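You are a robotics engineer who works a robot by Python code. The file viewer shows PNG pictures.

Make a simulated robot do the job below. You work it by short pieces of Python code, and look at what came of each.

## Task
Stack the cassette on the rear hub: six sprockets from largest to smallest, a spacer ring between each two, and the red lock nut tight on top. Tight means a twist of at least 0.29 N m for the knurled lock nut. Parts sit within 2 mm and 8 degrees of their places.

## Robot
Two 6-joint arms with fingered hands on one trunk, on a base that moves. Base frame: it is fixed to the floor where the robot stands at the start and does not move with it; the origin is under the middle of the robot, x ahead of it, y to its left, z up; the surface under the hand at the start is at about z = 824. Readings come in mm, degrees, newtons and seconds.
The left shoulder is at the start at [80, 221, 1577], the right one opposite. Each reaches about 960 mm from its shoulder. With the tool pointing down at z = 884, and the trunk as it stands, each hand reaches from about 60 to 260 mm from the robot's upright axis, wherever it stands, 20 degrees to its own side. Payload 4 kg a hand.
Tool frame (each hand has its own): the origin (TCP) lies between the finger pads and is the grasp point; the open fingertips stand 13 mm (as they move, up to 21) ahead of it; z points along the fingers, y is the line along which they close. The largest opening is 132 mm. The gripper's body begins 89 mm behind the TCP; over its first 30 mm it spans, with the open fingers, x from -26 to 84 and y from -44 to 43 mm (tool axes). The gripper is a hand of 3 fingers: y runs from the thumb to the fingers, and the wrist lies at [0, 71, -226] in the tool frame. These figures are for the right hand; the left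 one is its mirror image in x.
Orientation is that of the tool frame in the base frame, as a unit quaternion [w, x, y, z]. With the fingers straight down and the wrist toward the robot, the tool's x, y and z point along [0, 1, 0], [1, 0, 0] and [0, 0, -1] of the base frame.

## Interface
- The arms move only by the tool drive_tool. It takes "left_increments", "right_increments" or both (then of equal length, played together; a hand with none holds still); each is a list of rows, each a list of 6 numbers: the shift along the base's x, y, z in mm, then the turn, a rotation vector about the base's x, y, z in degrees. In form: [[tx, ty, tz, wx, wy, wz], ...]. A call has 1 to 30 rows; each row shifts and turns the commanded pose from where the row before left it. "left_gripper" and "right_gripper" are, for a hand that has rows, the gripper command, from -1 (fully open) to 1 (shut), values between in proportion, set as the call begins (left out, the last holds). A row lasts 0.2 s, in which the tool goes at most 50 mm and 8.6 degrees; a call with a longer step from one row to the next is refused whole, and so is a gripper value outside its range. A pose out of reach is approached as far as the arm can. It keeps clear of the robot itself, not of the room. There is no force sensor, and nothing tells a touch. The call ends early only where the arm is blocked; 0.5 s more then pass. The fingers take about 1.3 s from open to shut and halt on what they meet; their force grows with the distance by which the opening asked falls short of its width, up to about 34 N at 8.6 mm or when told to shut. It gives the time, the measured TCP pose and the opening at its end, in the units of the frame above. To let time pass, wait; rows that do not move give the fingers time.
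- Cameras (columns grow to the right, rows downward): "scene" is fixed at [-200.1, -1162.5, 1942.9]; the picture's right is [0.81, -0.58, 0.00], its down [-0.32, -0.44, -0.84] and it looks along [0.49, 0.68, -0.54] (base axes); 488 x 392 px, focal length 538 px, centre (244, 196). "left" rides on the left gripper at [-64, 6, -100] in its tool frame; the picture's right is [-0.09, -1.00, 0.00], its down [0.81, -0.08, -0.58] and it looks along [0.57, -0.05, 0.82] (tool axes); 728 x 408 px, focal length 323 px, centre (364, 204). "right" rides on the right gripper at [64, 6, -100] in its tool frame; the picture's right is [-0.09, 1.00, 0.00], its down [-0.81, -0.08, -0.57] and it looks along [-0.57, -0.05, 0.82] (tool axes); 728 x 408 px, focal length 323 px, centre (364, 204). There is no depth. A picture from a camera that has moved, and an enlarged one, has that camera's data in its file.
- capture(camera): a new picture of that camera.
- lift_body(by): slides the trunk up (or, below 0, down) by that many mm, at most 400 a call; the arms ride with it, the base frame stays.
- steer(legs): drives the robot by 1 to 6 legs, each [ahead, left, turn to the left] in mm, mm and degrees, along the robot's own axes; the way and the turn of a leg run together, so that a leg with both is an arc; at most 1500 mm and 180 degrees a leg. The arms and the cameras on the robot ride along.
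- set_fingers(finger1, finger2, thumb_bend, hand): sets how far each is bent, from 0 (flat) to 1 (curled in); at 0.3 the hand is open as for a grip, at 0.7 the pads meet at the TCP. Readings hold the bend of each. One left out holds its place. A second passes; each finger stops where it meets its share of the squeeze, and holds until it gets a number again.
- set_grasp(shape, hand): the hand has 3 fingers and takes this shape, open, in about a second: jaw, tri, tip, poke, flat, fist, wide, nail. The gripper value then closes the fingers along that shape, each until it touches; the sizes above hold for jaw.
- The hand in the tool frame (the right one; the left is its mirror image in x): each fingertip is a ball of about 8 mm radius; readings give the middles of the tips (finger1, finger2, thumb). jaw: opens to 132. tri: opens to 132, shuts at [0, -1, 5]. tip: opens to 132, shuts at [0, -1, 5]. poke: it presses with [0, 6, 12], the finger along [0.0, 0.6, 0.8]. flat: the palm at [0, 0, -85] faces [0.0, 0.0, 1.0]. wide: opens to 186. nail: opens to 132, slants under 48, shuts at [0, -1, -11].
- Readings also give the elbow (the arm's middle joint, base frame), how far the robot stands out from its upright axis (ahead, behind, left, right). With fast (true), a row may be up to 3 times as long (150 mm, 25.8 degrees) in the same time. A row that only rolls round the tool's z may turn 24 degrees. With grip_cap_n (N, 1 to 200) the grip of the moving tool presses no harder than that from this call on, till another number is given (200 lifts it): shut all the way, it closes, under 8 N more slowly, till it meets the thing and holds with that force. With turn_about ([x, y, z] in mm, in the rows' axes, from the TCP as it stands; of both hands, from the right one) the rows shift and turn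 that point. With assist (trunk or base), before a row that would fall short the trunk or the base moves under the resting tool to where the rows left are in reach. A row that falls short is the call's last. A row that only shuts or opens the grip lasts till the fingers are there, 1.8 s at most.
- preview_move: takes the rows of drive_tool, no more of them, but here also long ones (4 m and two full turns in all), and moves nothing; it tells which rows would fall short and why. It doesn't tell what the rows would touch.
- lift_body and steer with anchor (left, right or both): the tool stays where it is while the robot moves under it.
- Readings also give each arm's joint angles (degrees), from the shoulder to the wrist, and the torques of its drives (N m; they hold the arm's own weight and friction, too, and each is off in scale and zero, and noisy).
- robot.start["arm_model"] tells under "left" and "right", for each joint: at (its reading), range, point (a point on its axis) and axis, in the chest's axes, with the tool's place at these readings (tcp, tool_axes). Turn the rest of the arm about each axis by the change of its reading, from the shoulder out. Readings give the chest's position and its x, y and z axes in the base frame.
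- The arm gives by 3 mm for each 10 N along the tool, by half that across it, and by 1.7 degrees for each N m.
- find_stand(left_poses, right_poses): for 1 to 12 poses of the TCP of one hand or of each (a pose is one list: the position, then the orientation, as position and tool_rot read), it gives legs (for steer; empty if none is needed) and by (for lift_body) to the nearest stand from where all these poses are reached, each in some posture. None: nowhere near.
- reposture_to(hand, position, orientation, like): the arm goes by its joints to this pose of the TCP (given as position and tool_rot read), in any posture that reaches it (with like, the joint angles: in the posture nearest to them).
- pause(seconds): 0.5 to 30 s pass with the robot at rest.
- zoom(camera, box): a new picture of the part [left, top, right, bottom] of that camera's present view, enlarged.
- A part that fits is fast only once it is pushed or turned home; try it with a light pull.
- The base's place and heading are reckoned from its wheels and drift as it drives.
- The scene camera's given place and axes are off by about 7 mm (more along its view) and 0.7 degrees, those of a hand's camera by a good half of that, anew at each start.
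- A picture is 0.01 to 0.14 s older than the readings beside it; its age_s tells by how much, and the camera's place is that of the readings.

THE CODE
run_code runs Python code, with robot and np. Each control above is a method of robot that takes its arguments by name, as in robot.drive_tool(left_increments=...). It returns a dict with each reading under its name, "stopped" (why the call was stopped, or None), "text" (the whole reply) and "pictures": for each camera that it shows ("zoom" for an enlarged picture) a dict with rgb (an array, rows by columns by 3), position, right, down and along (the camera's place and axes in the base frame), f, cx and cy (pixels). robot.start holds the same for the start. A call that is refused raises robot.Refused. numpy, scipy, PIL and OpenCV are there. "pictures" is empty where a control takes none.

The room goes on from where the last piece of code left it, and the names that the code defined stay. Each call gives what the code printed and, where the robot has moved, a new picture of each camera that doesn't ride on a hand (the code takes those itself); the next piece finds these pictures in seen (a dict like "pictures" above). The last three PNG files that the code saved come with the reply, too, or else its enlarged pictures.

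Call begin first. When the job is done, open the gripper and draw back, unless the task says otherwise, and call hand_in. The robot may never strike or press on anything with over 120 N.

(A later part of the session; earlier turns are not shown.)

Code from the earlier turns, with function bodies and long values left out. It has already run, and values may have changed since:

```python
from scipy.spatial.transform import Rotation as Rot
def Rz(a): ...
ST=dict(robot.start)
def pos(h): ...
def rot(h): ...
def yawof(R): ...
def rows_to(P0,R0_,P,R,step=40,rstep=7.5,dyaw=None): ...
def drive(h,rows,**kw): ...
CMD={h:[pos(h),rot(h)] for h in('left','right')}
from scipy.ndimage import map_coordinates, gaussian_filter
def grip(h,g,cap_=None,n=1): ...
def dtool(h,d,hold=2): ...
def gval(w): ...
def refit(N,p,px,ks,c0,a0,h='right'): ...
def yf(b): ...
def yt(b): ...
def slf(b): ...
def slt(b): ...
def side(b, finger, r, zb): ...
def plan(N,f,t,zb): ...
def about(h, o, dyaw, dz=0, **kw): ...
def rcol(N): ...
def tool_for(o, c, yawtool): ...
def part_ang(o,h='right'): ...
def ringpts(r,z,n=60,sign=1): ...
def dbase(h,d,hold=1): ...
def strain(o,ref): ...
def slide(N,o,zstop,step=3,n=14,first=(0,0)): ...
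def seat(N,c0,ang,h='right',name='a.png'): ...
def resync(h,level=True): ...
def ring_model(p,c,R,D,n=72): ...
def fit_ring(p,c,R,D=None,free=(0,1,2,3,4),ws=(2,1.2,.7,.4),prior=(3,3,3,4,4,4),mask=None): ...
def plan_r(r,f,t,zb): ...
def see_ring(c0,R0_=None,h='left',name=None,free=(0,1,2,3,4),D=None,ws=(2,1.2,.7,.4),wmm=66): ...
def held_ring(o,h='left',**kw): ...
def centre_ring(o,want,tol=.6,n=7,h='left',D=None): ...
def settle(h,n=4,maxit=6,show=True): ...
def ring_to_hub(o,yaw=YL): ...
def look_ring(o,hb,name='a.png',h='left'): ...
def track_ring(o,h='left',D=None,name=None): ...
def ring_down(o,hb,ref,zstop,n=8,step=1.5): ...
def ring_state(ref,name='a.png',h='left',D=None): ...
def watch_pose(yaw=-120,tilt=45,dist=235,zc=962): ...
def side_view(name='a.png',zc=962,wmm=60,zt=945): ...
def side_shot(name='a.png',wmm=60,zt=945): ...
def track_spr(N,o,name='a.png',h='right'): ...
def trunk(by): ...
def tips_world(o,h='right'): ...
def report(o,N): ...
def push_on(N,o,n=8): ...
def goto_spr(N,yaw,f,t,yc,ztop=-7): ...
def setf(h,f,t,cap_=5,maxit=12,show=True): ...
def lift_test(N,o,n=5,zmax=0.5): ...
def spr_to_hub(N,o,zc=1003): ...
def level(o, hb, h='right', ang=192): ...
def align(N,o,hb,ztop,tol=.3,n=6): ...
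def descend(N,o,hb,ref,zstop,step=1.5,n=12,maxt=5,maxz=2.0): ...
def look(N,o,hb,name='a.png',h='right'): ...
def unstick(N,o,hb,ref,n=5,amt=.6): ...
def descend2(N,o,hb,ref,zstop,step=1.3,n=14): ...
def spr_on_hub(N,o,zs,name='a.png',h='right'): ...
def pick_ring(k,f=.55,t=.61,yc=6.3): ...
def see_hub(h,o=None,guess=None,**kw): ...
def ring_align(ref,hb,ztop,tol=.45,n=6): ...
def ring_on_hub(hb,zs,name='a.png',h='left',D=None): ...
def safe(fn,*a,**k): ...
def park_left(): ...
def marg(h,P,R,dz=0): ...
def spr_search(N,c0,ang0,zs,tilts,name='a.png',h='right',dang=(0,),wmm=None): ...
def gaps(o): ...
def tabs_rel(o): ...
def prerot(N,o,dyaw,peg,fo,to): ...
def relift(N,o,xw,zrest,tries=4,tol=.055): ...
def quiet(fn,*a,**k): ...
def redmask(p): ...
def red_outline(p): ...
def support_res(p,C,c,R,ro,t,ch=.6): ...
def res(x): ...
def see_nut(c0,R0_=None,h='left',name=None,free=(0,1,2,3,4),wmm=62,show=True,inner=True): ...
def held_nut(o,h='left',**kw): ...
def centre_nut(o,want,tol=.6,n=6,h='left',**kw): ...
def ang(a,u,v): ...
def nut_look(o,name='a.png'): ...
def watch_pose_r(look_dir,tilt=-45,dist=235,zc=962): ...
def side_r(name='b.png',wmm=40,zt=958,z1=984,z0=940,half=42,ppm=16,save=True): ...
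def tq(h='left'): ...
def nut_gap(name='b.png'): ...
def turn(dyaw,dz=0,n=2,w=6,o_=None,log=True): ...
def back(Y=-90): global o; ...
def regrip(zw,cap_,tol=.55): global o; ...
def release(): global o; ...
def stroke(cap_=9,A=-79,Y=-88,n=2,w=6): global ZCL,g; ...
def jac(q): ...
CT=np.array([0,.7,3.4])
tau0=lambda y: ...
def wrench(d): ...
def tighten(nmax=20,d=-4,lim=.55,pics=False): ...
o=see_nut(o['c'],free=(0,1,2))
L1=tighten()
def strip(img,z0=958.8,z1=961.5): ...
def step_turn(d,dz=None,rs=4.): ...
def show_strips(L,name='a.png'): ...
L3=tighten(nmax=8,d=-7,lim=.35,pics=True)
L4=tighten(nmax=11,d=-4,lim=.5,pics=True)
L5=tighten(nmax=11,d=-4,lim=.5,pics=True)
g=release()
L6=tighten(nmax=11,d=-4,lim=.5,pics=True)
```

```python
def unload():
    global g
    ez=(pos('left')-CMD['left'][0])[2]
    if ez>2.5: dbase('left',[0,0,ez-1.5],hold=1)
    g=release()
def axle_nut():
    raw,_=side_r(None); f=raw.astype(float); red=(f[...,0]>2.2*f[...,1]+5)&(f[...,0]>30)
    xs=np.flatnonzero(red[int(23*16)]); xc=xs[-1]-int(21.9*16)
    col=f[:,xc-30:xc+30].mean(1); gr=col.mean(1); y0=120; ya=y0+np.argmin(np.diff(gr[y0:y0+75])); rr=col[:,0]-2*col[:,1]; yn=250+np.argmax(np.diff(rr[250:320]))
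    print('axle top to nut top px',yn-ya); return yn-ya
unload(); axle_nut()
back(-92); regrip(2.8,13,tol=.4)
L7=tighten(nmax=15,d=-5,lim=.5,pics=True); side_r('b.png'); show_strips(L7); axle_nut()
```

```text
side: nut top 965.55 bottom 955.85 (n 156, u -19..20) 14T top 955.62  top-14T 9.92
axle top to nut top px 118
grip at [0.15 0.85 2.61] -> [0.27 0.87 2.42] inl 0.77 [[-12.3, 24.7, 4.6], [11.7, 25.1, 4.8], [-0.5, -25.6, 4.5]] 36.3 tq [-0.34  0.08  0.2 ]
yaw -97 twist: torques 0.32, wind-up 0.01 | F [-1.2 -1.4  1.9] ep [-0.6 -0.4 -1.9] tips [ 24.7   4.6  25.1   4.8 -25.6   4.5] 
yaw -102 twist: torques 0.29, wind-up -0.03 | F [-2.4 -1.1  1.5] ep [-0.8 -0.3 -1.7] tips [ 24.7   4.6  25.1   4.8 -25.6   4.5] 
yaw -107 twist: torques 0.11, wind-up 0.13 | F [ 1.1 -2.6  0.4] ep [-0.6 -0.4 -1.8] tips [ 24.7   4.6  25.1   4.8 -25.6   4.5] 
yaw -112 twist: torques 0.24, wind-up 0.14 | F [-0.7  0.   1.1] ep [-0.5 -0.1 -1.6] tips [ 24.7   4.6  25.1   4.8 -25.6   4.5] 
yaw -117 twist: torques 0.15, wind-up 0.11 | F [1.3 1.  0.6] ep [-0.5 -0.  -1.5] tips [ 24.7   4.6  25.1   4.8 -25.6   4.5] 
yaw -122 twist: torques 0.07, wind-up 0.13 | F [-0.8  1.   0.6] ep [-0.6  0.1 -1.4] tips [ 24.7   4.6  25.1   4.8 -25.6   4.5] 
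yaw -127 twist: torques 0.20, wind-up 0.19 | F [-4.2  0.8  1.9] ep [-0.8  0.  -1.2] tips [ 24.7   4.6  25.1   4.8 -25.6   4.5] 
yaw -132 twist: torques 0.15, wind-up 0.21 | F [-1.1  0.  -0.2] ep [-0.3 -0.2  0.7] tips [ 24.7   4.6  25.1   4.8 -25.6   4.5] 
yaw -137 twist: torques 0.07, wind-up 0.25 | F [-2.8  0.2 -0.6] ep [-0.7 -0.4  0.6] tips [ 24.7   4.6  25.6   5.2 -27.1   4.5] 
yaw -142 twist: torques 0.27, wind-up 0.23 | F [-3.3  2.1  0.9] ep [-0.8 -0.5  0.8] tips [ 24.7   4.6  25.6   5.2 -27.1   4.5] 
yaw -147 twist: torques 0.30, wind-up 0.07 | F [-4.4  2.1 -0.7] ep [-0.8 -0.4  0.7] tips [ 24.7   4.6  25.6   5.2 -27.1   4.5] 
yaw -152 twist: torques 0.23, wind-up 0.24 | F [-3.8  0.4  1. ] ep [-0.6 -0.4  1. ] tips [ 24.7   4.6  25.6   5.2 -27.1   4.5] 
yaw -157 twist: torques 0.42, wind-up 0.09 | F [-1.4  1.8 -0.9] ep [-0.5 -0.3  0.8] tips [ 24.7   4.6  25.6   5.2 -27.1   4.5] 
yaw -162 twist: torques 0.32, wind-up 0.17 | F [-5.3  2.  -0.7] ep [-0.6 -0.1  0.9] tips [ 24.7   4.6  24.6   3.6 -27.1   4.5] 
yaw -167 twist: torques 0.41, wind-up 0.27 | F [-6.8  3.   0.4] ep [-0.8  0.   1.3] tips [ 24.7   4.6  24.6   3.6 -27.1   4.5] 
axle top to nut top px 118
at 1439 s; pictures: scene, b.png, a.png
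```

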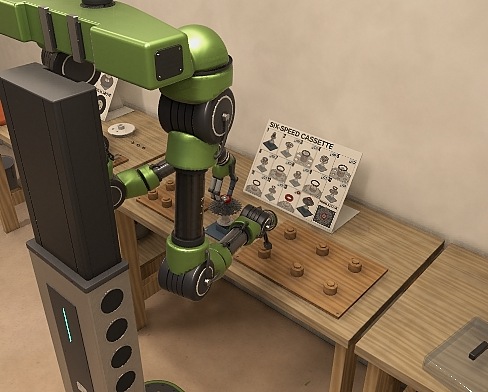

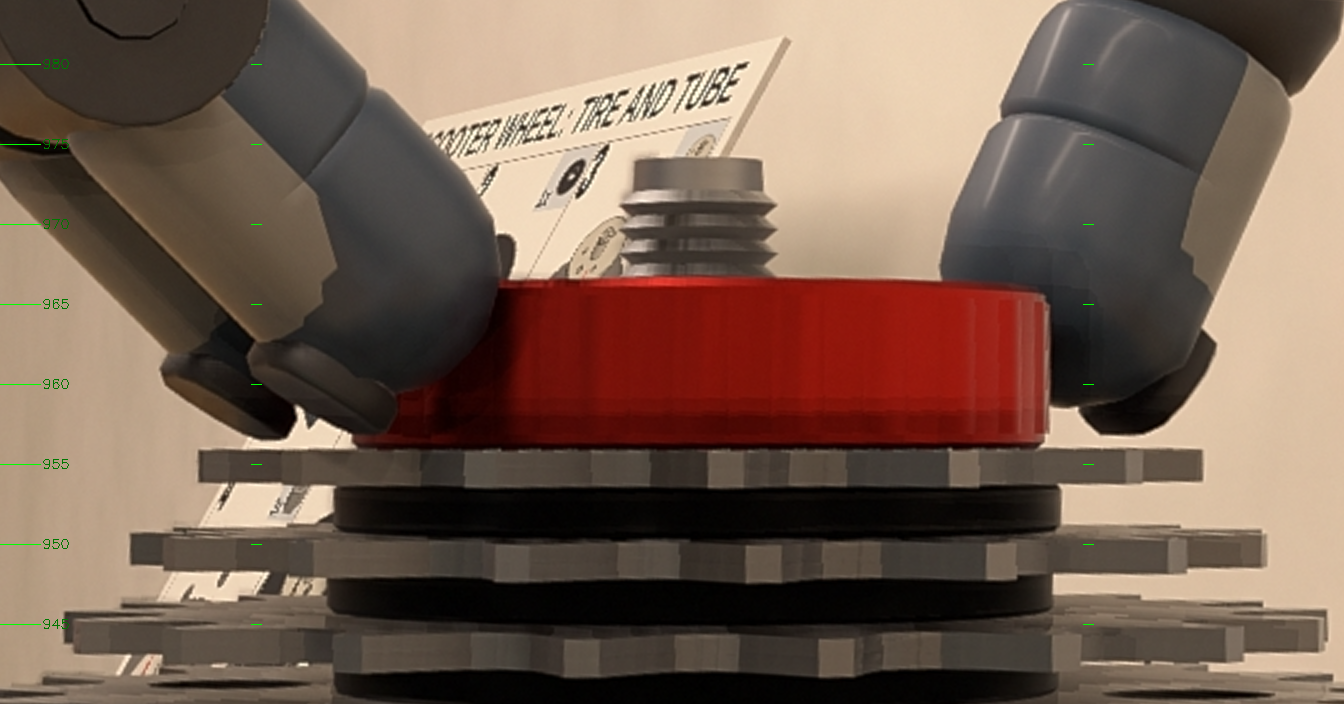

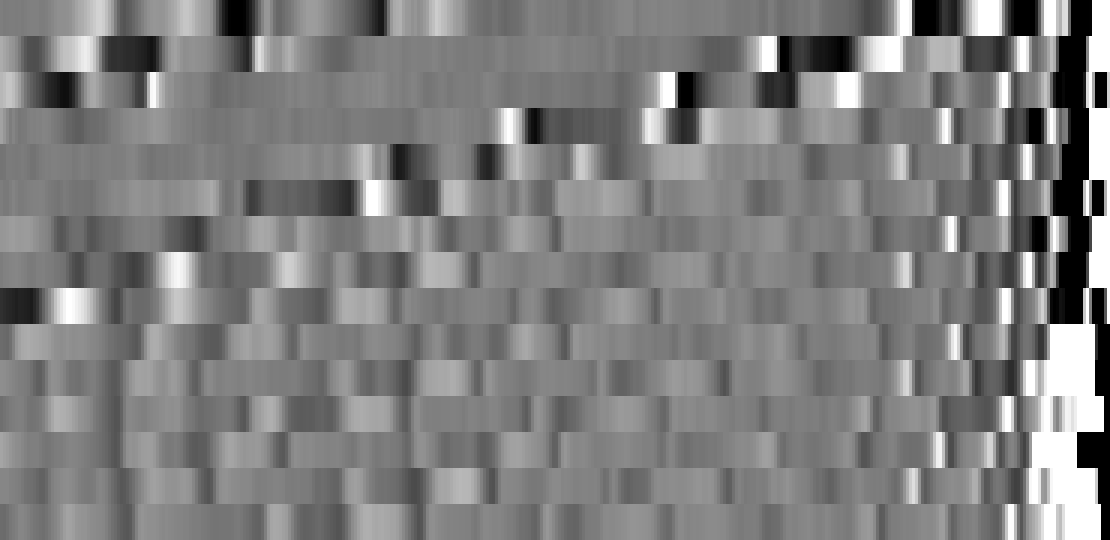

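```python
def summ(L):
    m=np.array([s_['m'] for s_ in L]); print('>>> mean twist: torques %.2f wind-up %.2f (n %d); last 4: %.2f %.2f'%(*m.mean(0),len(L),*m[-4:].mean(0)))
def axle_14():
    raw,_=side_r(None); f=raw.astype(float); red=(f[...,0]>2.2*f[...,1]+5)&(f[...,0]>30)
    xs=np.flatnonzero(red[int(23*16)]); xc=xs[-1]-int(21.9*16)
    def edge(col,y0,y1):
        d=-np.diff(gaussian_filter(col,1.5))[y0:y1]; k=np.argmax(d); w_=d[max(0,k-4):k+5].clip(0); return y0+(np.arange(max(0,k-4),max(0,k-4)+len(w_))*w_).sum()/w_.sum()
    ya=edge(f[:,xc-30:xc+30].mean((1,2)),130,195); y14=edge(f[:,xc+int(29.3*16):xc+int(30.6*16)].mean((1,2)),440,475)
    print('axle top to 14T top %.2f mm'%((y14-ya)/16)); return (y14-ya)/16
for L in (L1,L3,L4,L5,L6,L7): summ(L)
unload(); axle_14()
back(-92); regrip(2.6,13,tol=.4)
L8=tighten(nmax=15,d=-5,lim=.5,pics=True); summ(L8); side_r('b.png'); show_strips(L8)
```

```text
>>> mean twist: torques 0.08 wind-up 0.08 (n 20); last 4: 0.13 0.07
>>> mean twist: torques 0.15 wind-up 0.08 (n 8); last 4: 0.23 0.12
>>> mean twist: torques 0.22 wind-up 0.07 (n 11); last 4: 0.29 0.08
>>> mean twist: torques 0.18 wind-up 0.10 (n 11); last 4: 0.27 0.06
>>> mean twist: torques 0.07 wind-up 0.11 (n 11); last 4: 0.18 0.13
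>>> mean twist: torques 0.24 wind-up 0.15 (n 15); last 4: 0.35 0.19
side: nut top 965.66 bottom 955.97 (n 149, u -17..20) 14T top 955.69  top-14T 9.97
axle top to 14T top 18.26 mm
grip at [-0.05  0.7   2.79] -> [0.08 0.81 2.68] inl 0.74 [[-12.4, 22.8, 5.0], [11.4, 24.0, 4.6], [-0.1, -24.1, 2.9]] 32.8 tq [-0.27  0.03  0.19]
yaw -97 twist: torques 0.21, wind-up 0.28 | F [-0.4 -1.9 -1.9] ep [-0.8 -1.3  1.4] tips [ 22.8   5.   24.    4.6 -24.1   2.9] 
yaw -102 twist: torques 0.17, wind-up 0.11 | F [-0.9  0.8 -2.5] ep [-0.1 -1.5  2.5] tips [ 24.1   4.8  24.    4.6 -23.3   3.2] 
yaw -107 twist: torques 0.01, wind-up -0.07 | F [  2.5  -0.2 -10.3] ep [ 0.6 -2.4  3.7] tips [ 21.8   5.2  21.8   4.5 -20.9   2.5] 
yaw -112 twist: torques 0.04, wind-up 0.07 | F [ 1.8  1.9 -7.7] ep [ 0.7 -2.   4.2] tips [ 22.7   4.5  22.    4.6 -20.9   2.5] 
yaw -117 twist: torques -0.13, wind-up 0.05 | F [ 2.2 -2.1 -9.6] ep [ 0.  -1.4  4.5] tips [ 22.7   4.5  22.    4.6 -20.9   2.5] 
yaw -122 twist: torques 0.08, wind-up 0.06 | F [ 3.   1.5 -9.8] ep [ 0.1 -1.3  5. ] tips [ 22.7   4.5  22.    4.6 -20.9   2.5] 
yaw -127 twist: torques 0.17, wind-up 0.06 | F [  2.    0.5 -10.5] ep [-0.3 -1.4  4.8] tips [ 22.7   4.5  22.    4.6 -20.9   2.5] 
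yaw -132 twist: torques 0.04, wind-up 0.06 | F [ 2.2 -0.3 -9.2] ep [-0.4 -0.9  5.1] tips [ 22.7   4.5  22.    4.6 -18.6   1.9] 
yaw -137 twist: torques 0.08, wind-up 0.10 | F [  2.4  -2.4 -12.4] ep [-0.4 -0.2  7. ] tips [ 21.2   5.4  21.5   4.9 -19.7   1.4] 
yaw -142 twist: torques 0.03, wind-up 0.08 | F [  2.7  -4.3 -10.7] ep [-0.2  0.1  7.1] tips [ 21.2   5.4  21.2   3.9 -19.7   1.4] 
yaw -147 twist: torques 0.32, wind-up 0.07 | F [  2.   -1.6 -11.8] ep [-0.   0.3  7.4] tips [ 21.2   5.4  21.7   4.8 -19.7   1.4] 
yaw -152 twist: torques 0.19, wind-up 0.24 | F [  2.7  -1.6 -11.6] ep [0.2 0.2 7.5] tips [ 21.2   5.4  21.7   4.8 -19.7   1.4] 
yaw -157 twist: torques 0.06, wind-up 0.09 | F [  3.   -3.2 -13.6] ep [0.4 0.4 7.5] tips [ 21.2   5.4  21.7   4.8 -19.7   1.4] 
yaw -162 twist: torques 0.38, wind-up 0.17 | F [ -0.7  -2.6 -11.2] ep [0.4 0.3 7.6] tips [ 21.2   5.4  21.7   4.8 -19.7   1.4] 
yaw -167 twist: torques 0.38, wind-up 0.23 | F [  1.4  -0.3 -11.1] ep [0.7 0.5 7.7] tips [ 21.2   5.4  21.7   4.8 -19.7   1.4] 
>>> mean twist: torques 0.14 wind-up 0.11 (n 15); last 4: 0.25 0.18
at 1462 s; pictures: scene, b.png, a.png
```

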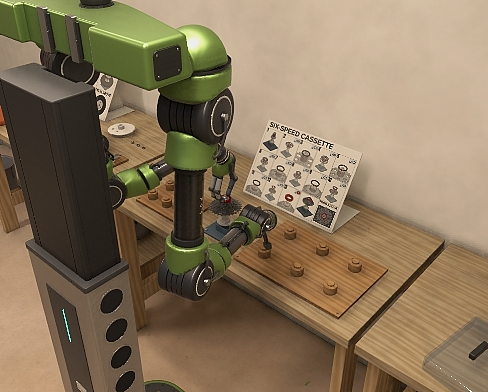

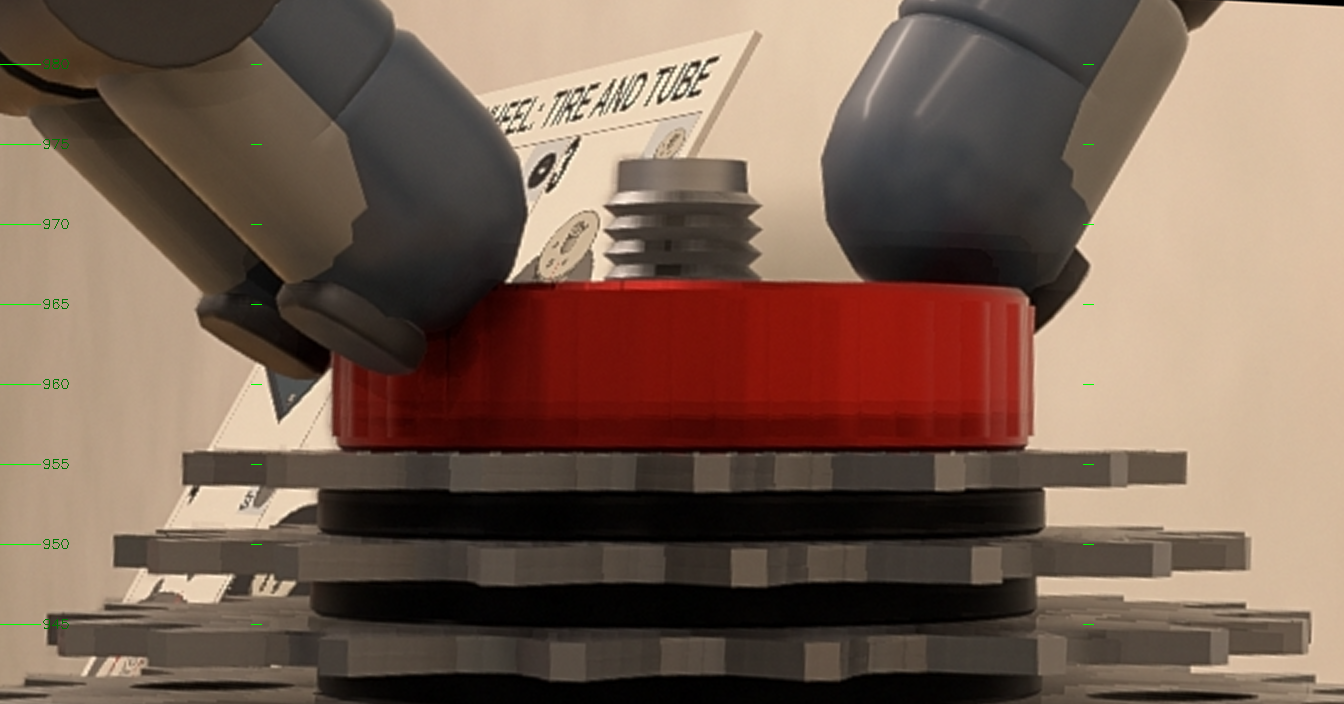

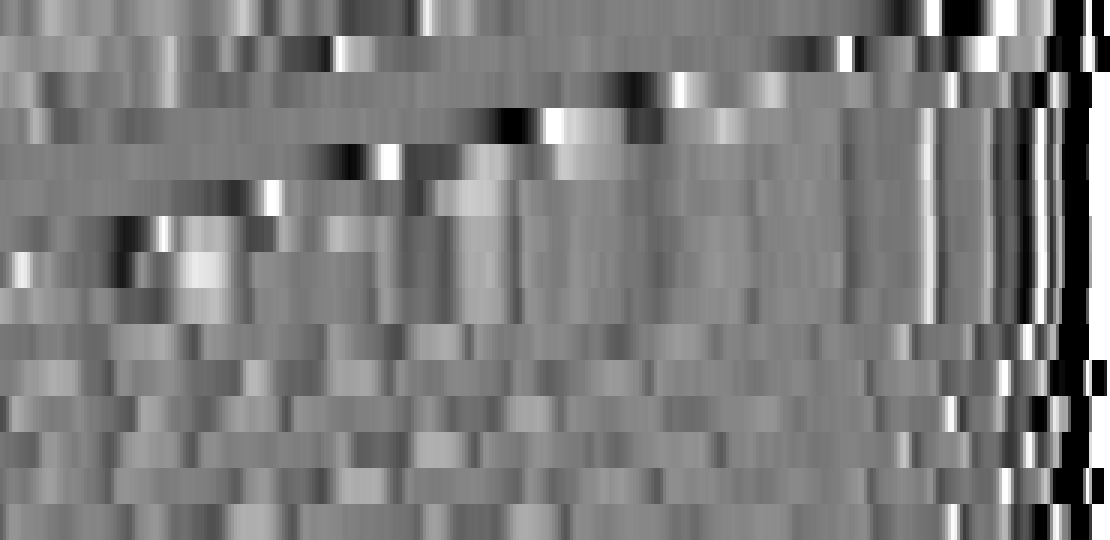

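```python
unload(); axle_14()
def firm(Y=-120,S=22,pre=2.4):
    global o
    back(Y); regrip(2.8,7,tol=.4); z0=(pos('left')-CMD['left'][0])[2]
    dbase('left',[0,0,-pre],hold=1); grip('left',1,S,n=1); drive('left',[[0.]*6]*3)
    o=see_nut(o['c'],free=(0,1,2),show=False)
    d=dict(q=np.array(ST['left_joint angles']),tau=tq()[[0,1,3,4,5,6]],yaw=Y)
    print('firm: in tool',o['ct'].round(2),ST['left_fingertips'],ST['left_opening'],'dz %.1f'%((pos('left')-CMD['left'][0])[2]-z0),'F',wrench(d)[:3].round(1))
firm(-128); side_r('a.png'); DZS=0
L9=tighten(nmax=10,d=-4,lim=.55,pics=True); summ(L9); side_r('b.png'); show_strips(L9,'c.png')
```

```text
side: nut top 963.75 bottom 954.06 (n 161, u -20..20) 14T top 957.81  top-14T 5.94
axle top to 14T top 16.00 mm
grip at [0.17 0.58 2.66] -> [0.37 1.13 2.51] inl 0.8 [[-11.7, 22.3, 4.3], [12.4, 25.9, 5.4], [0.7, -22.8, 3.6]] 32.8 tq [-0.01  0.1   0.19]
firm: in tool [0.45 1.88 6.33] [[-11.6, 23.5, 5.1], [11.7, 23.9, 4.0], [0.0, -18.2, 2.0]] 31.4 dz 6.4 F [  3.7  -4.4 -15. ]
yaw -132 twist: torques 0.11, wind-up 0.27 | F [  2.3  -2.5 -14.3] ep [-0.   2.   5.6] tips [ 23.5   5.1  23.9   4.  -18.2   2. ] 
yaw -136 twist: torques 0.17, wind-up 0.24 | F [  0.8  -1.5 -14.2] ep [0.  2.1 5.6] tips [ 23.5   5.1  23.9   4.  -18.2   2. ] 
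yaw -140 twist: torques 0.17, wind-up 0.11 | F [  1.5  -2.3 -14.4] ep [0.1 1.9 5.7] tips [ 23.5   5.1  23.9   4.  -18.2   2. ] 
yaw -144 twist: torques 0.19, wind-up 0.30 | F [  0.3  -2.1 -12.1] ep [0.3 2.1 5.7] tips [ 23.5   5.1  23.9   4.  -18.2   2. ] 
yaw -148 twist: torques 0.18, wind-up 0.30 | F [  1.   -1.  -11.8] ep [-1.2  2.4  6. ] tips [ 23.5   5.1  23.9   4.  -18.2   2. ] 
yaw -152 twist: torques -0.15, wind-up 0.24 | F [  3.5  -3.9 -12.4] ep [-1.   2.4  6. ] tips [ 23.5   5.1  23.9   4.  -18.2   2. ] 
yaw -156 twist: torques 0.09, wind-up 0.23 | F [  0.4  -1.2 -13.5] ep [-0.9  2.4  6. ] tips [ 23.5   5.1  23.9   4.  -18.2   2. ] 
yaw -160 twist: torques 0.34, wind-up 0.21 | F [  0.9   0.5 -12.9] ep [-0.8  2.3  6. ] tips [ 23.5   5.1  23.9   4.  -18.2   2. ] 
yaw -164 twist: torques 0.42, wind-up 0.24 | F [ -1.1   0.8 -12.2] ep [-0.8  2.3  6. ] tips [ 23.5   5.1  23.9   4.  -18.2   2. ] 
yaw -168 twist: torques 0.08, wind-up 0.14 | F [  1.9  -1.8 -11.7] ep [0.4 0.5 6.3] tips [ 23.5   5.1  23.9   4.  -18.7   1.7] 
>>> mean twist: torques 0.16 wind-up 0.23 (n 10); last 4: 0.23 0.21
at 1480 s; pictures: scene, a.png, b.png, c.png
```

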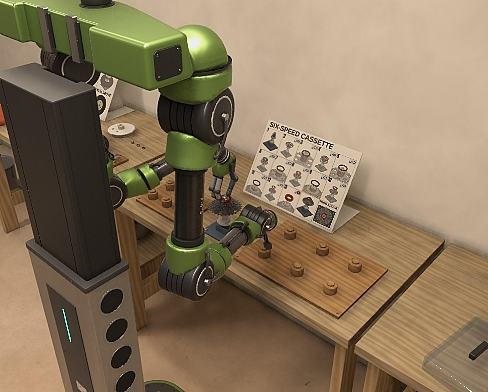

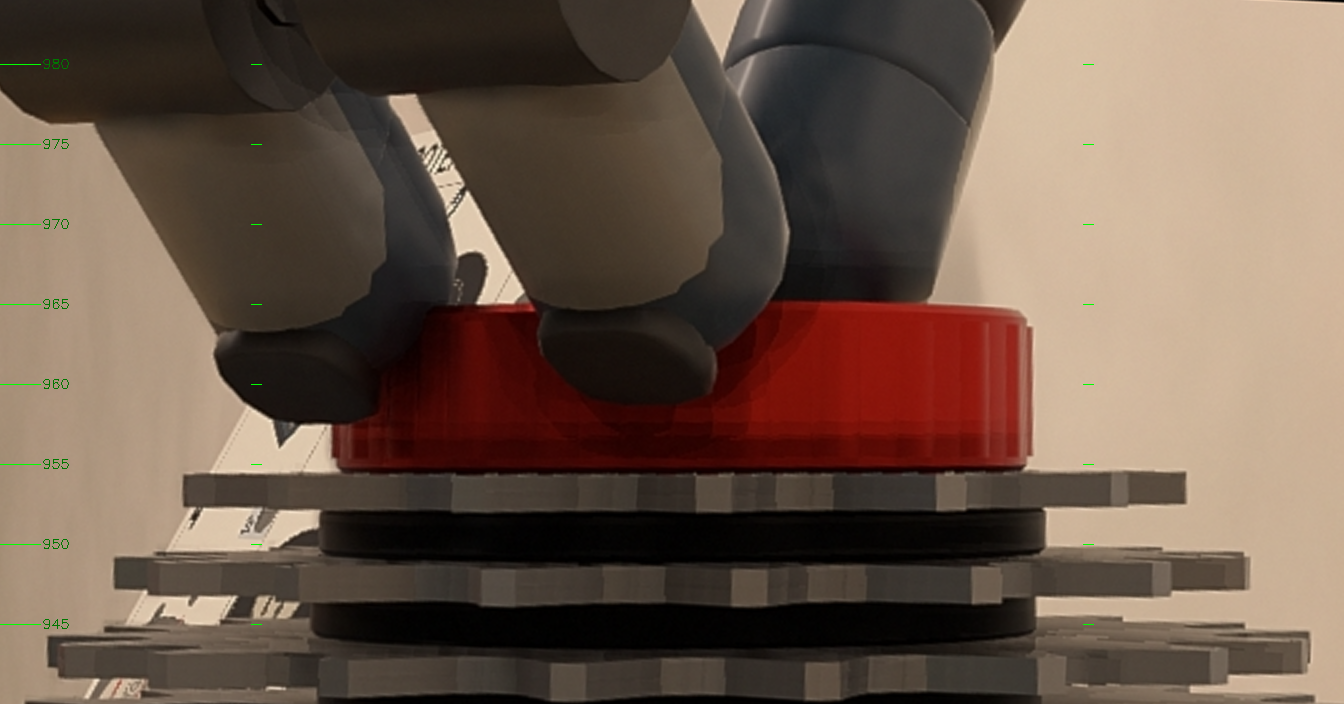

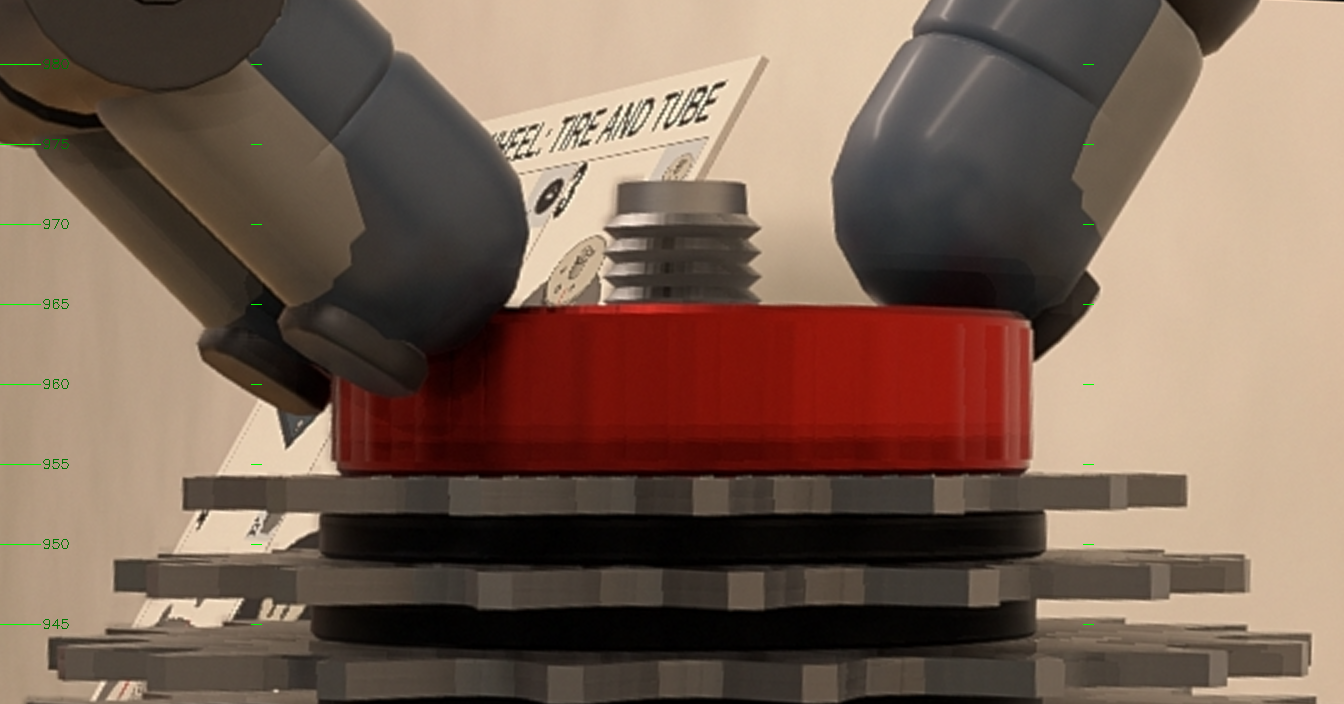

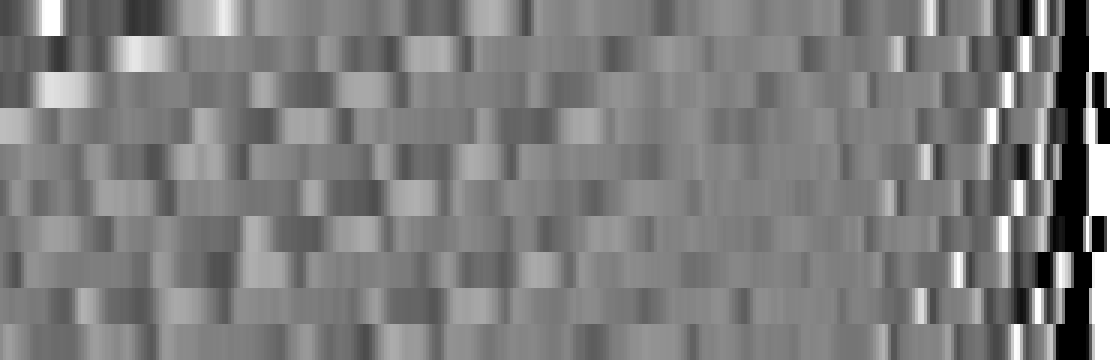

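```python
def rock(n=3,d=4,wait=4):
    out=[]
    for i in range(n):
        for sg in (1,-1):
            P,R=CMD['left']; c_=P+R@CT; R2=Rz(sg*d)@R; P2=c_-R2@CT; t0=ST['t']
            drive('left',rows_to(P,R,P2,R2,40,d+1e-6)); CMD['left']=[P2,R2]
            rec=[]
            for k in range(wait+1):
                if k: drive('left',[[0.]*6]*(1 if k<3 else 3))
                rec.append(np.r_[ST['t']-t0,tq()[[0,1,3,4,5,6]],Rot.from_matrix(rot('left')@R2.T).as_rotvec(degrees=True)[2]])
            out.append(rec)
    return np.array(out)
RK=rock(4)
J_=jac(np.array(ST['left_joint angles'])); print('dtau per Nm about z',J_[:,5].round(2))
dRK=(RK[0::2]-RK[1::2]).mean(0)/2
print('times',RK[:,:,0].mean(0).round(2)); print('half difference ccw-cw (joints, yaw err)'); print(dRK[:,1:].round(3))
```

```text
dtau per Nm about z [ 1.   -0.   -0.   -0.27 -0.19  0.75]
times [0.76 1.04 1.34 2.04 2.74]
half difference ccw-cw (joints, yaw err)
[[-0.19  0.39  0.06 -0.06 -0.03  0.17 -0.5 ]
 [ 0.03  0.42 -0.05 -0.09 -0.04  0.16 -0.39]
 [-0.02  0.44 -0.02 -0.08 -0.01  0.12 -0.29]
 [ 0.2   0.24  0.07 -0.03  0.04  0.09 -0.28]
 [ 0.06  0.31  0.15 -0.03  0.05  0.06 -0.27]]
at 1502 s; pictures: scene
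```

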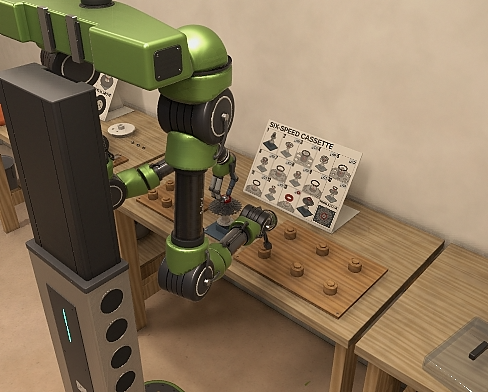

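```python
def axle_14():
    raw,_=side_r(None); f=raw.astype(float); red=(f[...,0]>2.2*f[...,1]+5)&(f[...,0]>30)
    xs=np.flatnonzero(red[int(23.5*16)]); xc=xs[-1]-int(21.9*16)
    ys=np.flatnonzero(red[:,xc]); yn=ys[0]
    def edge(col,y0,y1):
        d=-np.diff(gaussian_filter(col,1.5))[y0:y1]; k=np.argmax(d); a=max(0,k-4); w_=d[a:k+5].clip(0); return y0+(np.arange(a,a+len(w_))*w_).sum()/w_.sum()
    ya=edge(f[:,xc-30:xc+30].mean((1,2)),yn-145,yn-95); y14=edge(f[:,xc+int(29.3*16):xc+int(30.6*16)].mean((1,2)),yn+155,yn+185)
    print('axle top to 14T top %.2f mm, to nut top %.2f'%((y14-ya)/16,(yn-ya)/16)); return (y14-ya)/16
ez=(pos('left')-CMD['left'][0])[2]; dbase('left',[0,0,ez+1],hold=1); grip('left',gval(52),200,n=3)
o=see_nut(o['c'],free=(0,1,2)); axle_14()
RK0=rock(4,wait=2); dRK0=(RK0[0::2]-RK0[1::2]).mean(0)/2
print(RK0[:,:,0].mean(0).round(2)); print(dRK0[:,1:].round(3))
dd=dRK[:3,1:]-dRK0[:,1:]; print('twist from wrist joints',(dd[:,3:6]@J_[3:,5]/(J_[3:,5]@J_[3:,5])).round(2),'from wind-up',(-dd[:,6]/1.7).round(2))
```

```text
nut c [661.58 121.92 966.18] tilt [0. 0.] {'n': 144, 'inl': 0.83, 'med': 0.051} | in tool [0.7  0.06 7.6 ] n [ 0. -0. -1.] open 52.4
axle top to 14T top 18.39 mm, to nut top 7.72
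[0.75 1.03 1.35]
[[-0.39  0.03 -0.09 -0.08 -0.08  0.04 -0.05]
 [-0.09 -0.07 -0.06 -0.01 -0.02 -0.01 -0.02]
 [ 0.04 -0.07 -0.05 -0.01 -0.04 -0.01 -0.02]]
twist from wrist joints [0.13 0.22 0.17] from wind-up [0.27 0.22 0.16]
at 1515 s; pictures: scene, 4352_zoom.png, 4354_zoom.png
```

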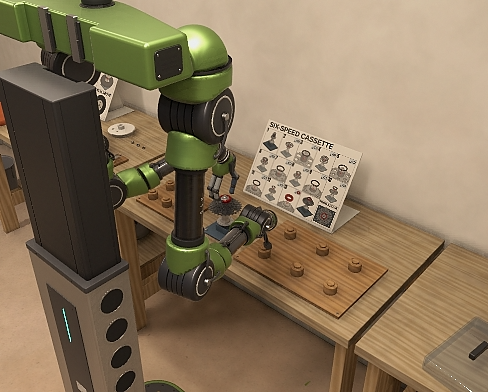

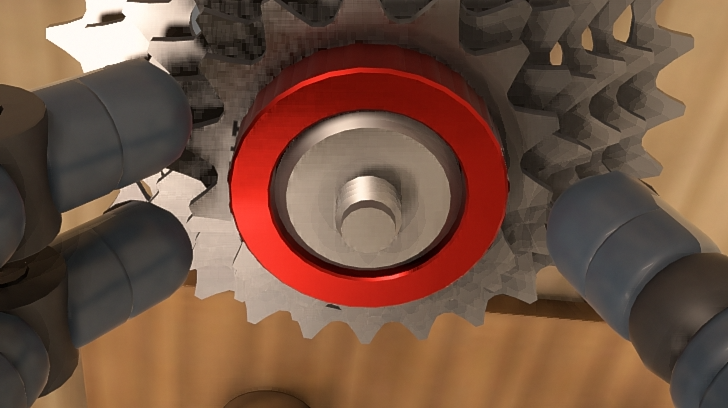

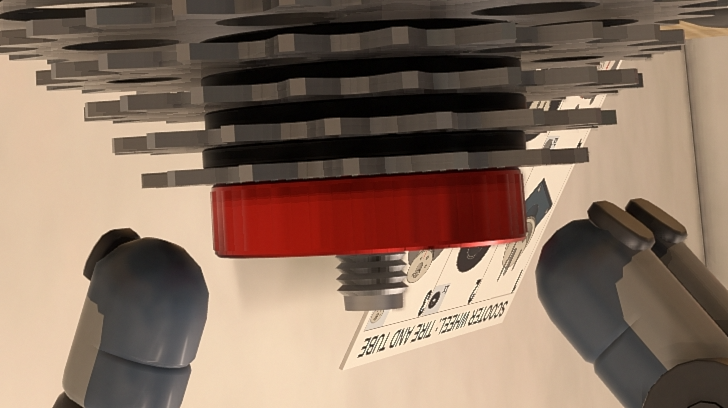

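```python
def let_go():
    global o
    ez=(pos('left')-CMD['left'][0])[2]; dbase('left',[0,0,max(0,ez-1.0)],hold=1); grip('left',gval(52),200,n=3)
    o=see_nut(o['c'],free=(0,1,2),show=False)
    if o['ct'][2]<4.2: dtool('left',[0,0,o['ct'][2]-4.6]); o=see_nut(o['c'],free=(0,1,2),show=False)
    return axle_14()
firm(-106,22,3.6)
L10=tighten(nmax=15,d=-4,lim=.55,pics=True); summ(L10); side_r('b.png'); show_strips(L10,'a.png')
```

```text
grip at [0.23 1.16 2.65] -> [0.46 0.86 2.66] inl 0.73 [[-12.3, 22.9, 5.1], [11.9, 24.2, 4.9], [-0.5, -23.0, 4.1]] 31.1 tq [-0.27  0.04  0.17]
firm: in tool [0.17 1.91 5.72] [[-12.3, 22.9, 5.1], [12.4, 24.2, 5.1], [0.1, -17.6, 1.5]] 30.6 dz 6.1 F [  0.6  -3.8 -13.5]
yaw -110 twist: torques 0.17, wind-up 0.33 | F [  0.7  -3.8 -12.9] ep [0.3 0.6 5.6] tips [ 22.9   5.1  24.2   5.1 -17.6   1.5] 
yaw -114 twist: torques 0.27, wind-up 0.28 | F [ -1.1  -1.4 -13.4] ep [0.5 0.6 5.6] tips [ 22.9   5.1  24.2   5.1 -17.6   1.5] 
yaw -118 twist: torques 0.05, wind-up 0.43 | F [  1.   -3.2 -12.4] ep [0.6 0.6 5.6] tips [ 22.9   5.1  24.2   5.1 -17.6   1.5] 
yaw -122 twist: torques 0.13, wind-up 0.28 | F [ -0.8  -2.8 -13.1] ep [0.6 0.5 5.6] tips [ 22.9   5.1  24.2   5.1 -17.6   1.5] 
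yaw -126 twist: torques 0.18, wind-up 0.37 | F [ -0.4  -1.3 -12.2] ep [-0.1  1.7  5.8] tips [ 22.9   5.1  24.2   5.1 -17.6   1.5] 
yaw -130 twist: torques 0.14, wind-up 0.46 | F [ -1.3  -2.  -12.7] ep [0.  1.7 5.8] tips [ 22.9   5.1  24.2   5.1 -17.6   1.5] 
yaw -134 twist: torques 0.03, wind-up 0.30 | F [  0.6  -2.8 -15.3] ep [0.1 1.6 5.8] tips [ 22.9   5.1  24.2   5.1 -17.6   1.5] 
yaw -138 twist: torques 0.33, wind-up 0.54 | F [ -1.6  -2.5 -15. ] ep [-0.4  1.8  6. ] tips [ 22.9   5.1  23.2   5.1 -19.4   1.1] 
yaw -142 twist: torques 0.35, wind-up 0.54 | F [ -1.3  -5.2 -15.8] ep [-0.4  2.2  5.8] tips [ 22.    4.9  23.2   5.1 -18.5   1.7] 
yaw -146 twist: torques 0.09, wind-up 0.63 | F [  5.1 -10.5 -17.4] ep [-1.4  3.2  5.9] tips [ 20.9   5.5  24.3   4.8 -18.5   1.7] 
yaw -150 twist: torques 0.35, wind-up 0.60 | F [  2.5  -7.8 -15.9] ep [-2.   3.5  6.4] tips [ 19.8   4.   24.3   4.8 -18.5   1.7] 
yaw -154 twist: torques 0.43, wind-up 0.63 | F [  4.6 -10.8 -17.3] ep [-3.1  4.7  5.8] tips [ 18.6   3.8  23.    5.3 -18.5   1.7] 
yaw -158 twist: torques 0.73, wind-up 0.98 | F [ -0.4 -10.  -15.5] ep [-2.6  4.3  7.2] tips [ 18.6   3.8  23.    5.3 -18.5   1.7] 
>>> mean twist: torques 0.25 wind-up 0.49 (n 13); last 4: 0.40 0.71
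at 1535 s; pictures: scene, b.png, a.png
```

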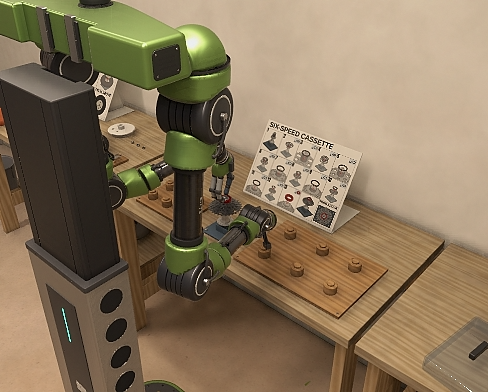

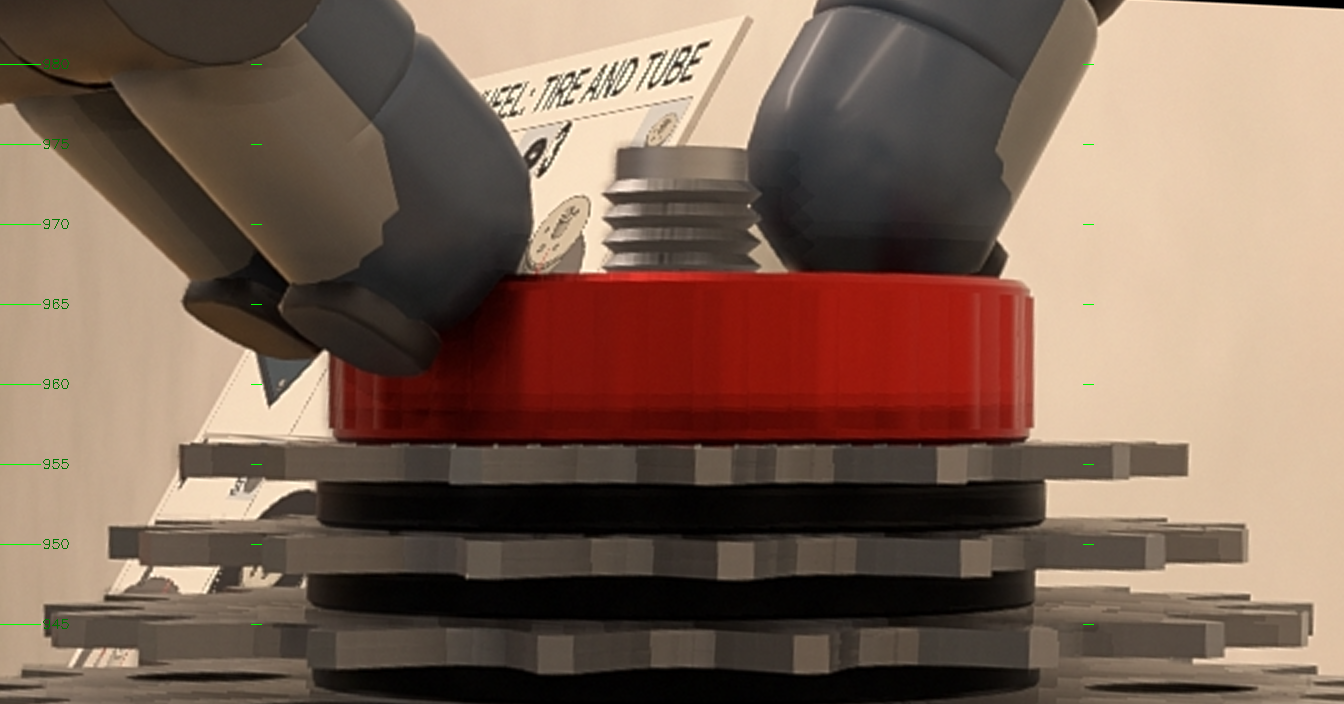

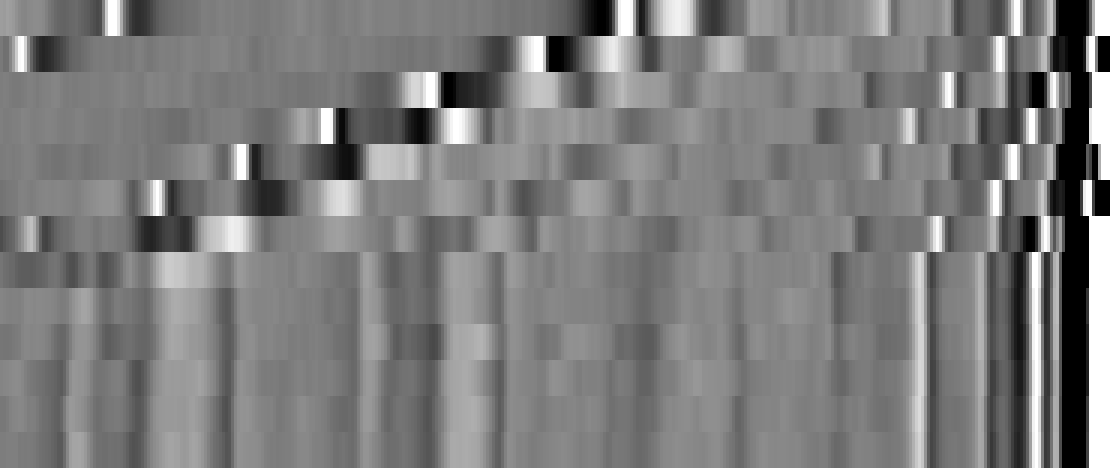

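```python
ez=(pos('left')-CMD['left'][0])[2]; dbase('left',[0,0,ez-2],hold=0); grip('left',gval(52),200,n=3); dbase('left',[0,0,2],hold=2)
o=see_nut(o['c'],free=(0,1,2)); axle_14(); IM0=side_r('a.png')[0]
def firm2(Y=-140,w=31,pre=6.5):
    global o
    back(Y)
    for k in range(6):
        e=o['ct']-[0,.7,2.8]
        if np.abs(e[:2]).max()<.55 and -.35<e[2]<.45: break
        dtool('left',e*.8); o=see_nut(o['c'],free=(0,1,2),show=False)
    grip('left',gval(37),34,n=5); z0=(pos('left')-CMD['left'][0])[2]; print('light',ST['left_fingertips'],ST['left_opening'])
    dbase('left',[0,0,-pre/2],hold=0); dbase('left',[0,0,-pre/2],hold=1); print('pressed',ST['left_fingertips'],ST['left_opening'])
    grip('left',gval(w),34,n=5)
    o=see_nut(o['c'],free=(0,1,2),show=False)
    d=dict(q=np.array(ST['left_joint angles']),tau=tq()[[0,1,3,4,5,6]],yaw=Y)
    print('firm: in tool',o['ct'].round(2),ST['left_fingertips'],ST['left_opening'],'dz %.1f'%((pos('left')-CMD['left'][0])[2]-z0),'F',wrench(d)[:3].round(1))
firm2(-146); side_r('b.png');
```

```text
nut c [661.81 121.75 965.  ] tilt [0. 0.] {'n': 144, 'inl': 0.82, 'med': 0.05} | in tool [ 1.36 -1.6   7.05] n [-0.   -0.01 -1.  ] open 52.9
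axle top to 14T top 18.47 mm, to nut top 7.77
light [[-12.1, 25.8, 4.9], [12.0, 26.7, 5.0], [0.0, -26.7, 3.6]] 37.6
pressed [[-11.5, 24.0, 3.4], [12.2, 26.0, 4.6], [0.0, -26.4, 3.3]] 37.0
firm: in tool [1.99 2.11 2.76] [[-12.1, 23.0, 4.6], [11.9, 25.5, 5.1], [0.6, -18.4, 1.1]] 33.3 dz 7.5 F [  0.8  -6.2 -17.8]
at 1549 s; pictures: scene, a.png, b.png
```

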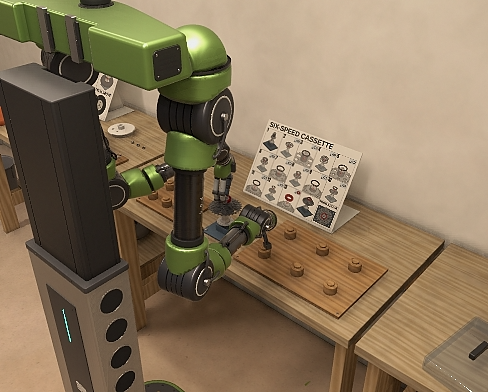

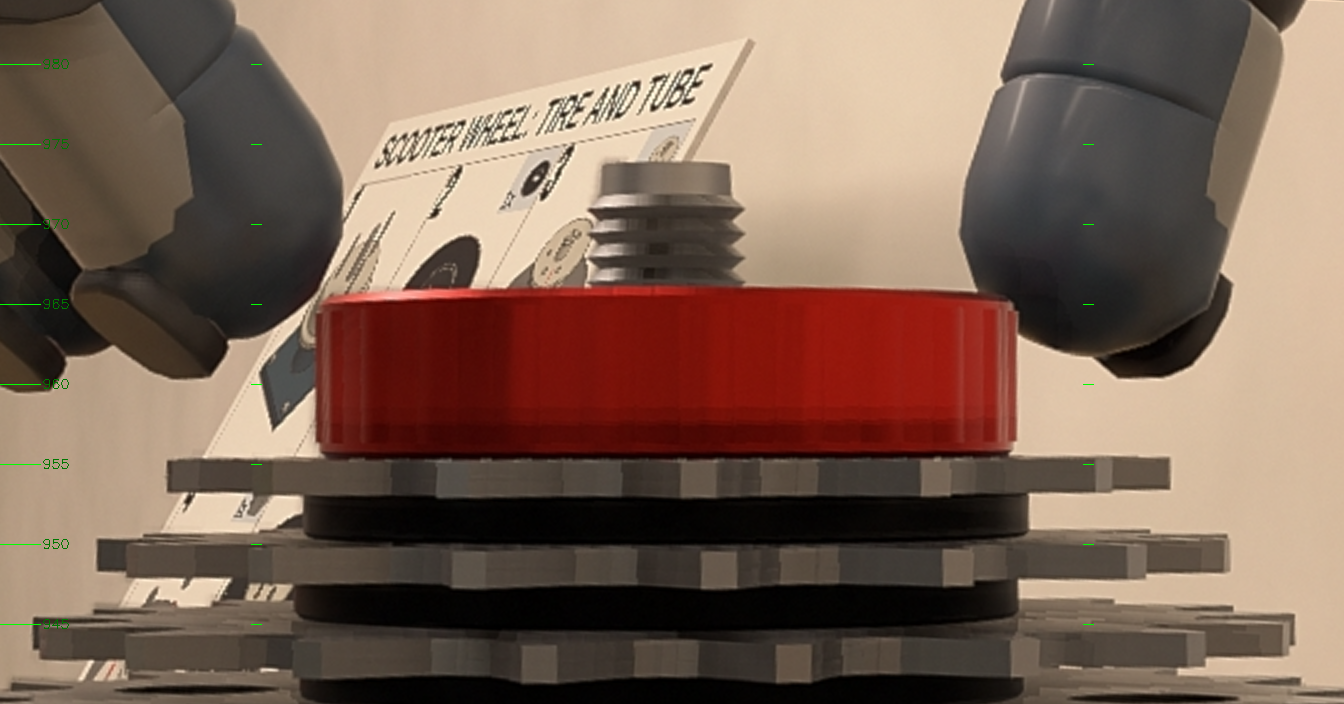

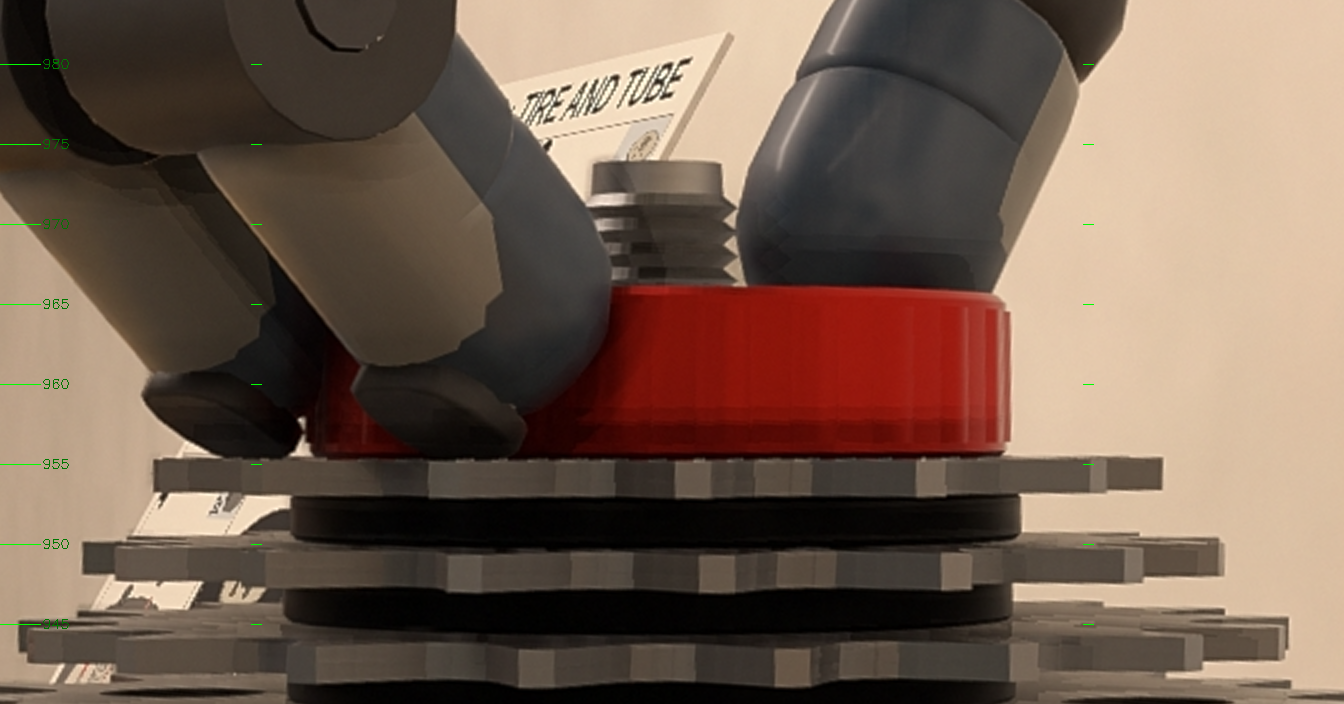

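```python
def knurl_shift(a,b):
    # turn of the nut between two side pictures, from the glints on its right flank (degrees, modulo 15)
    def prof(img):
        f=img[int((984-962.5)*16):int((984-958.3)*16)].astype(float).mean(0); g_=f[:,1]-.12*f[:,0]
        red=np.flatnonzero((f[:,0]>1.8*f[:,1]+5)&(f[:,0]>30)); x1=red[-1]
        y=img[int((984-955)*16):int((984-953.6)*16)].astype(float).mean((0,2)); xr=1050+np.argmax(np.diff(gaussian_filter(y,1.2))[1050:1250]); 
        xc=xr-31.3*16; th=np.radians(np.arange(20,70,.1)); D=275; u_=21.8*np.sin(th)*D/(D-21.8*np.cos(th))
        v=np.interp(xc+u_*16,np.arange(len(g_)),g_); return v-gaussian_filter(v,30)
    pa,pb=prof(a),prof(b); sh=np.arange(-75,76); cc=[np.dot(pa[80:-80],np.roll(pb,k)[80:-80]) for k in sh]
    return sh[int(np.argmax(cc))]*.1
print('check on L10',[round(knurl_shift(L10[i]['img'],L10[i+1]['img']),1) for i in range(len(L10)-1)],'since',knurl_shift(L10[-1]['img'],IM0))
DZS=0; im0=side_r(None)[0]; r0=dict(q=np.array(ST['left_joint angles']),tau=tq()[[0,1,3,4,5,6]],yaw=yawof(CMD['left'][1])); e0=Rot.from_matrix(rot('left')@CMD['left'][1].T).as_rotvec(degrees=True)[2]
print('before: Mz %.2f yaw err %.2f'%(-wrench(r0)[5],e0))
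L11=tighten(nmax=4,d=-1.5,lim=.8,pics=True); print([round(knurl_shift(im0,s_['img']),1) for s_ in L11]); side_r('b.png'); show_strips([dict(img=im0)]+L11,'a.png')
```

```text
check on L10 [np.float64(5.6), np.float64(3.7), np.float64(3.8), np.float64(3.7), np.float64(3.1), np.float64(4.1), np.float64(2.0), np.float64(-0.2), np.float64(-0.2), np.float64(-0.1), np.float64(0.0), np.float64(-0.2)] since -0.7000000000000001
before: Mz -0.42 yaw err 0.41
yaw -148 twist: torques -0.07, wind-up -0.03 | F [  1.1  -6.5 -17.4] ep [0.6 2.9 9.3] tips [ 23.    4.6  25.5   5.1 -18.4   1.1] 
yaw -149 twist: torques -0.17, wind-up 0.01 | F [  4.8  -6.4 -19.5] ep [1.1 1.7 8.8] tips [ 21.5   4.5  24.2   5.2 -18.4   1.1] 
yaw -150 twist: torques 0.03, wind-up 0.29 | F [  2.8  -5.2 -19.4] ep [0.8 1.9 9. ] tips [ 21.5   4.5  24.2   5.2 -18.4   1.1] 
yaw -152 twist: torques 0.19, wind-up 0.24 | F [  3.1  -5.7 -17.9] ep [0.8 1.7 8.9] tips [ 21.5   4.5  24.2   5.2 -18.4   1.1] 
[np.float64(0.5), np.float64(0.6), np.float64(0.7), np.float64(0.9)]
at 1552 s; pictures: scene, b.png, a.png
```

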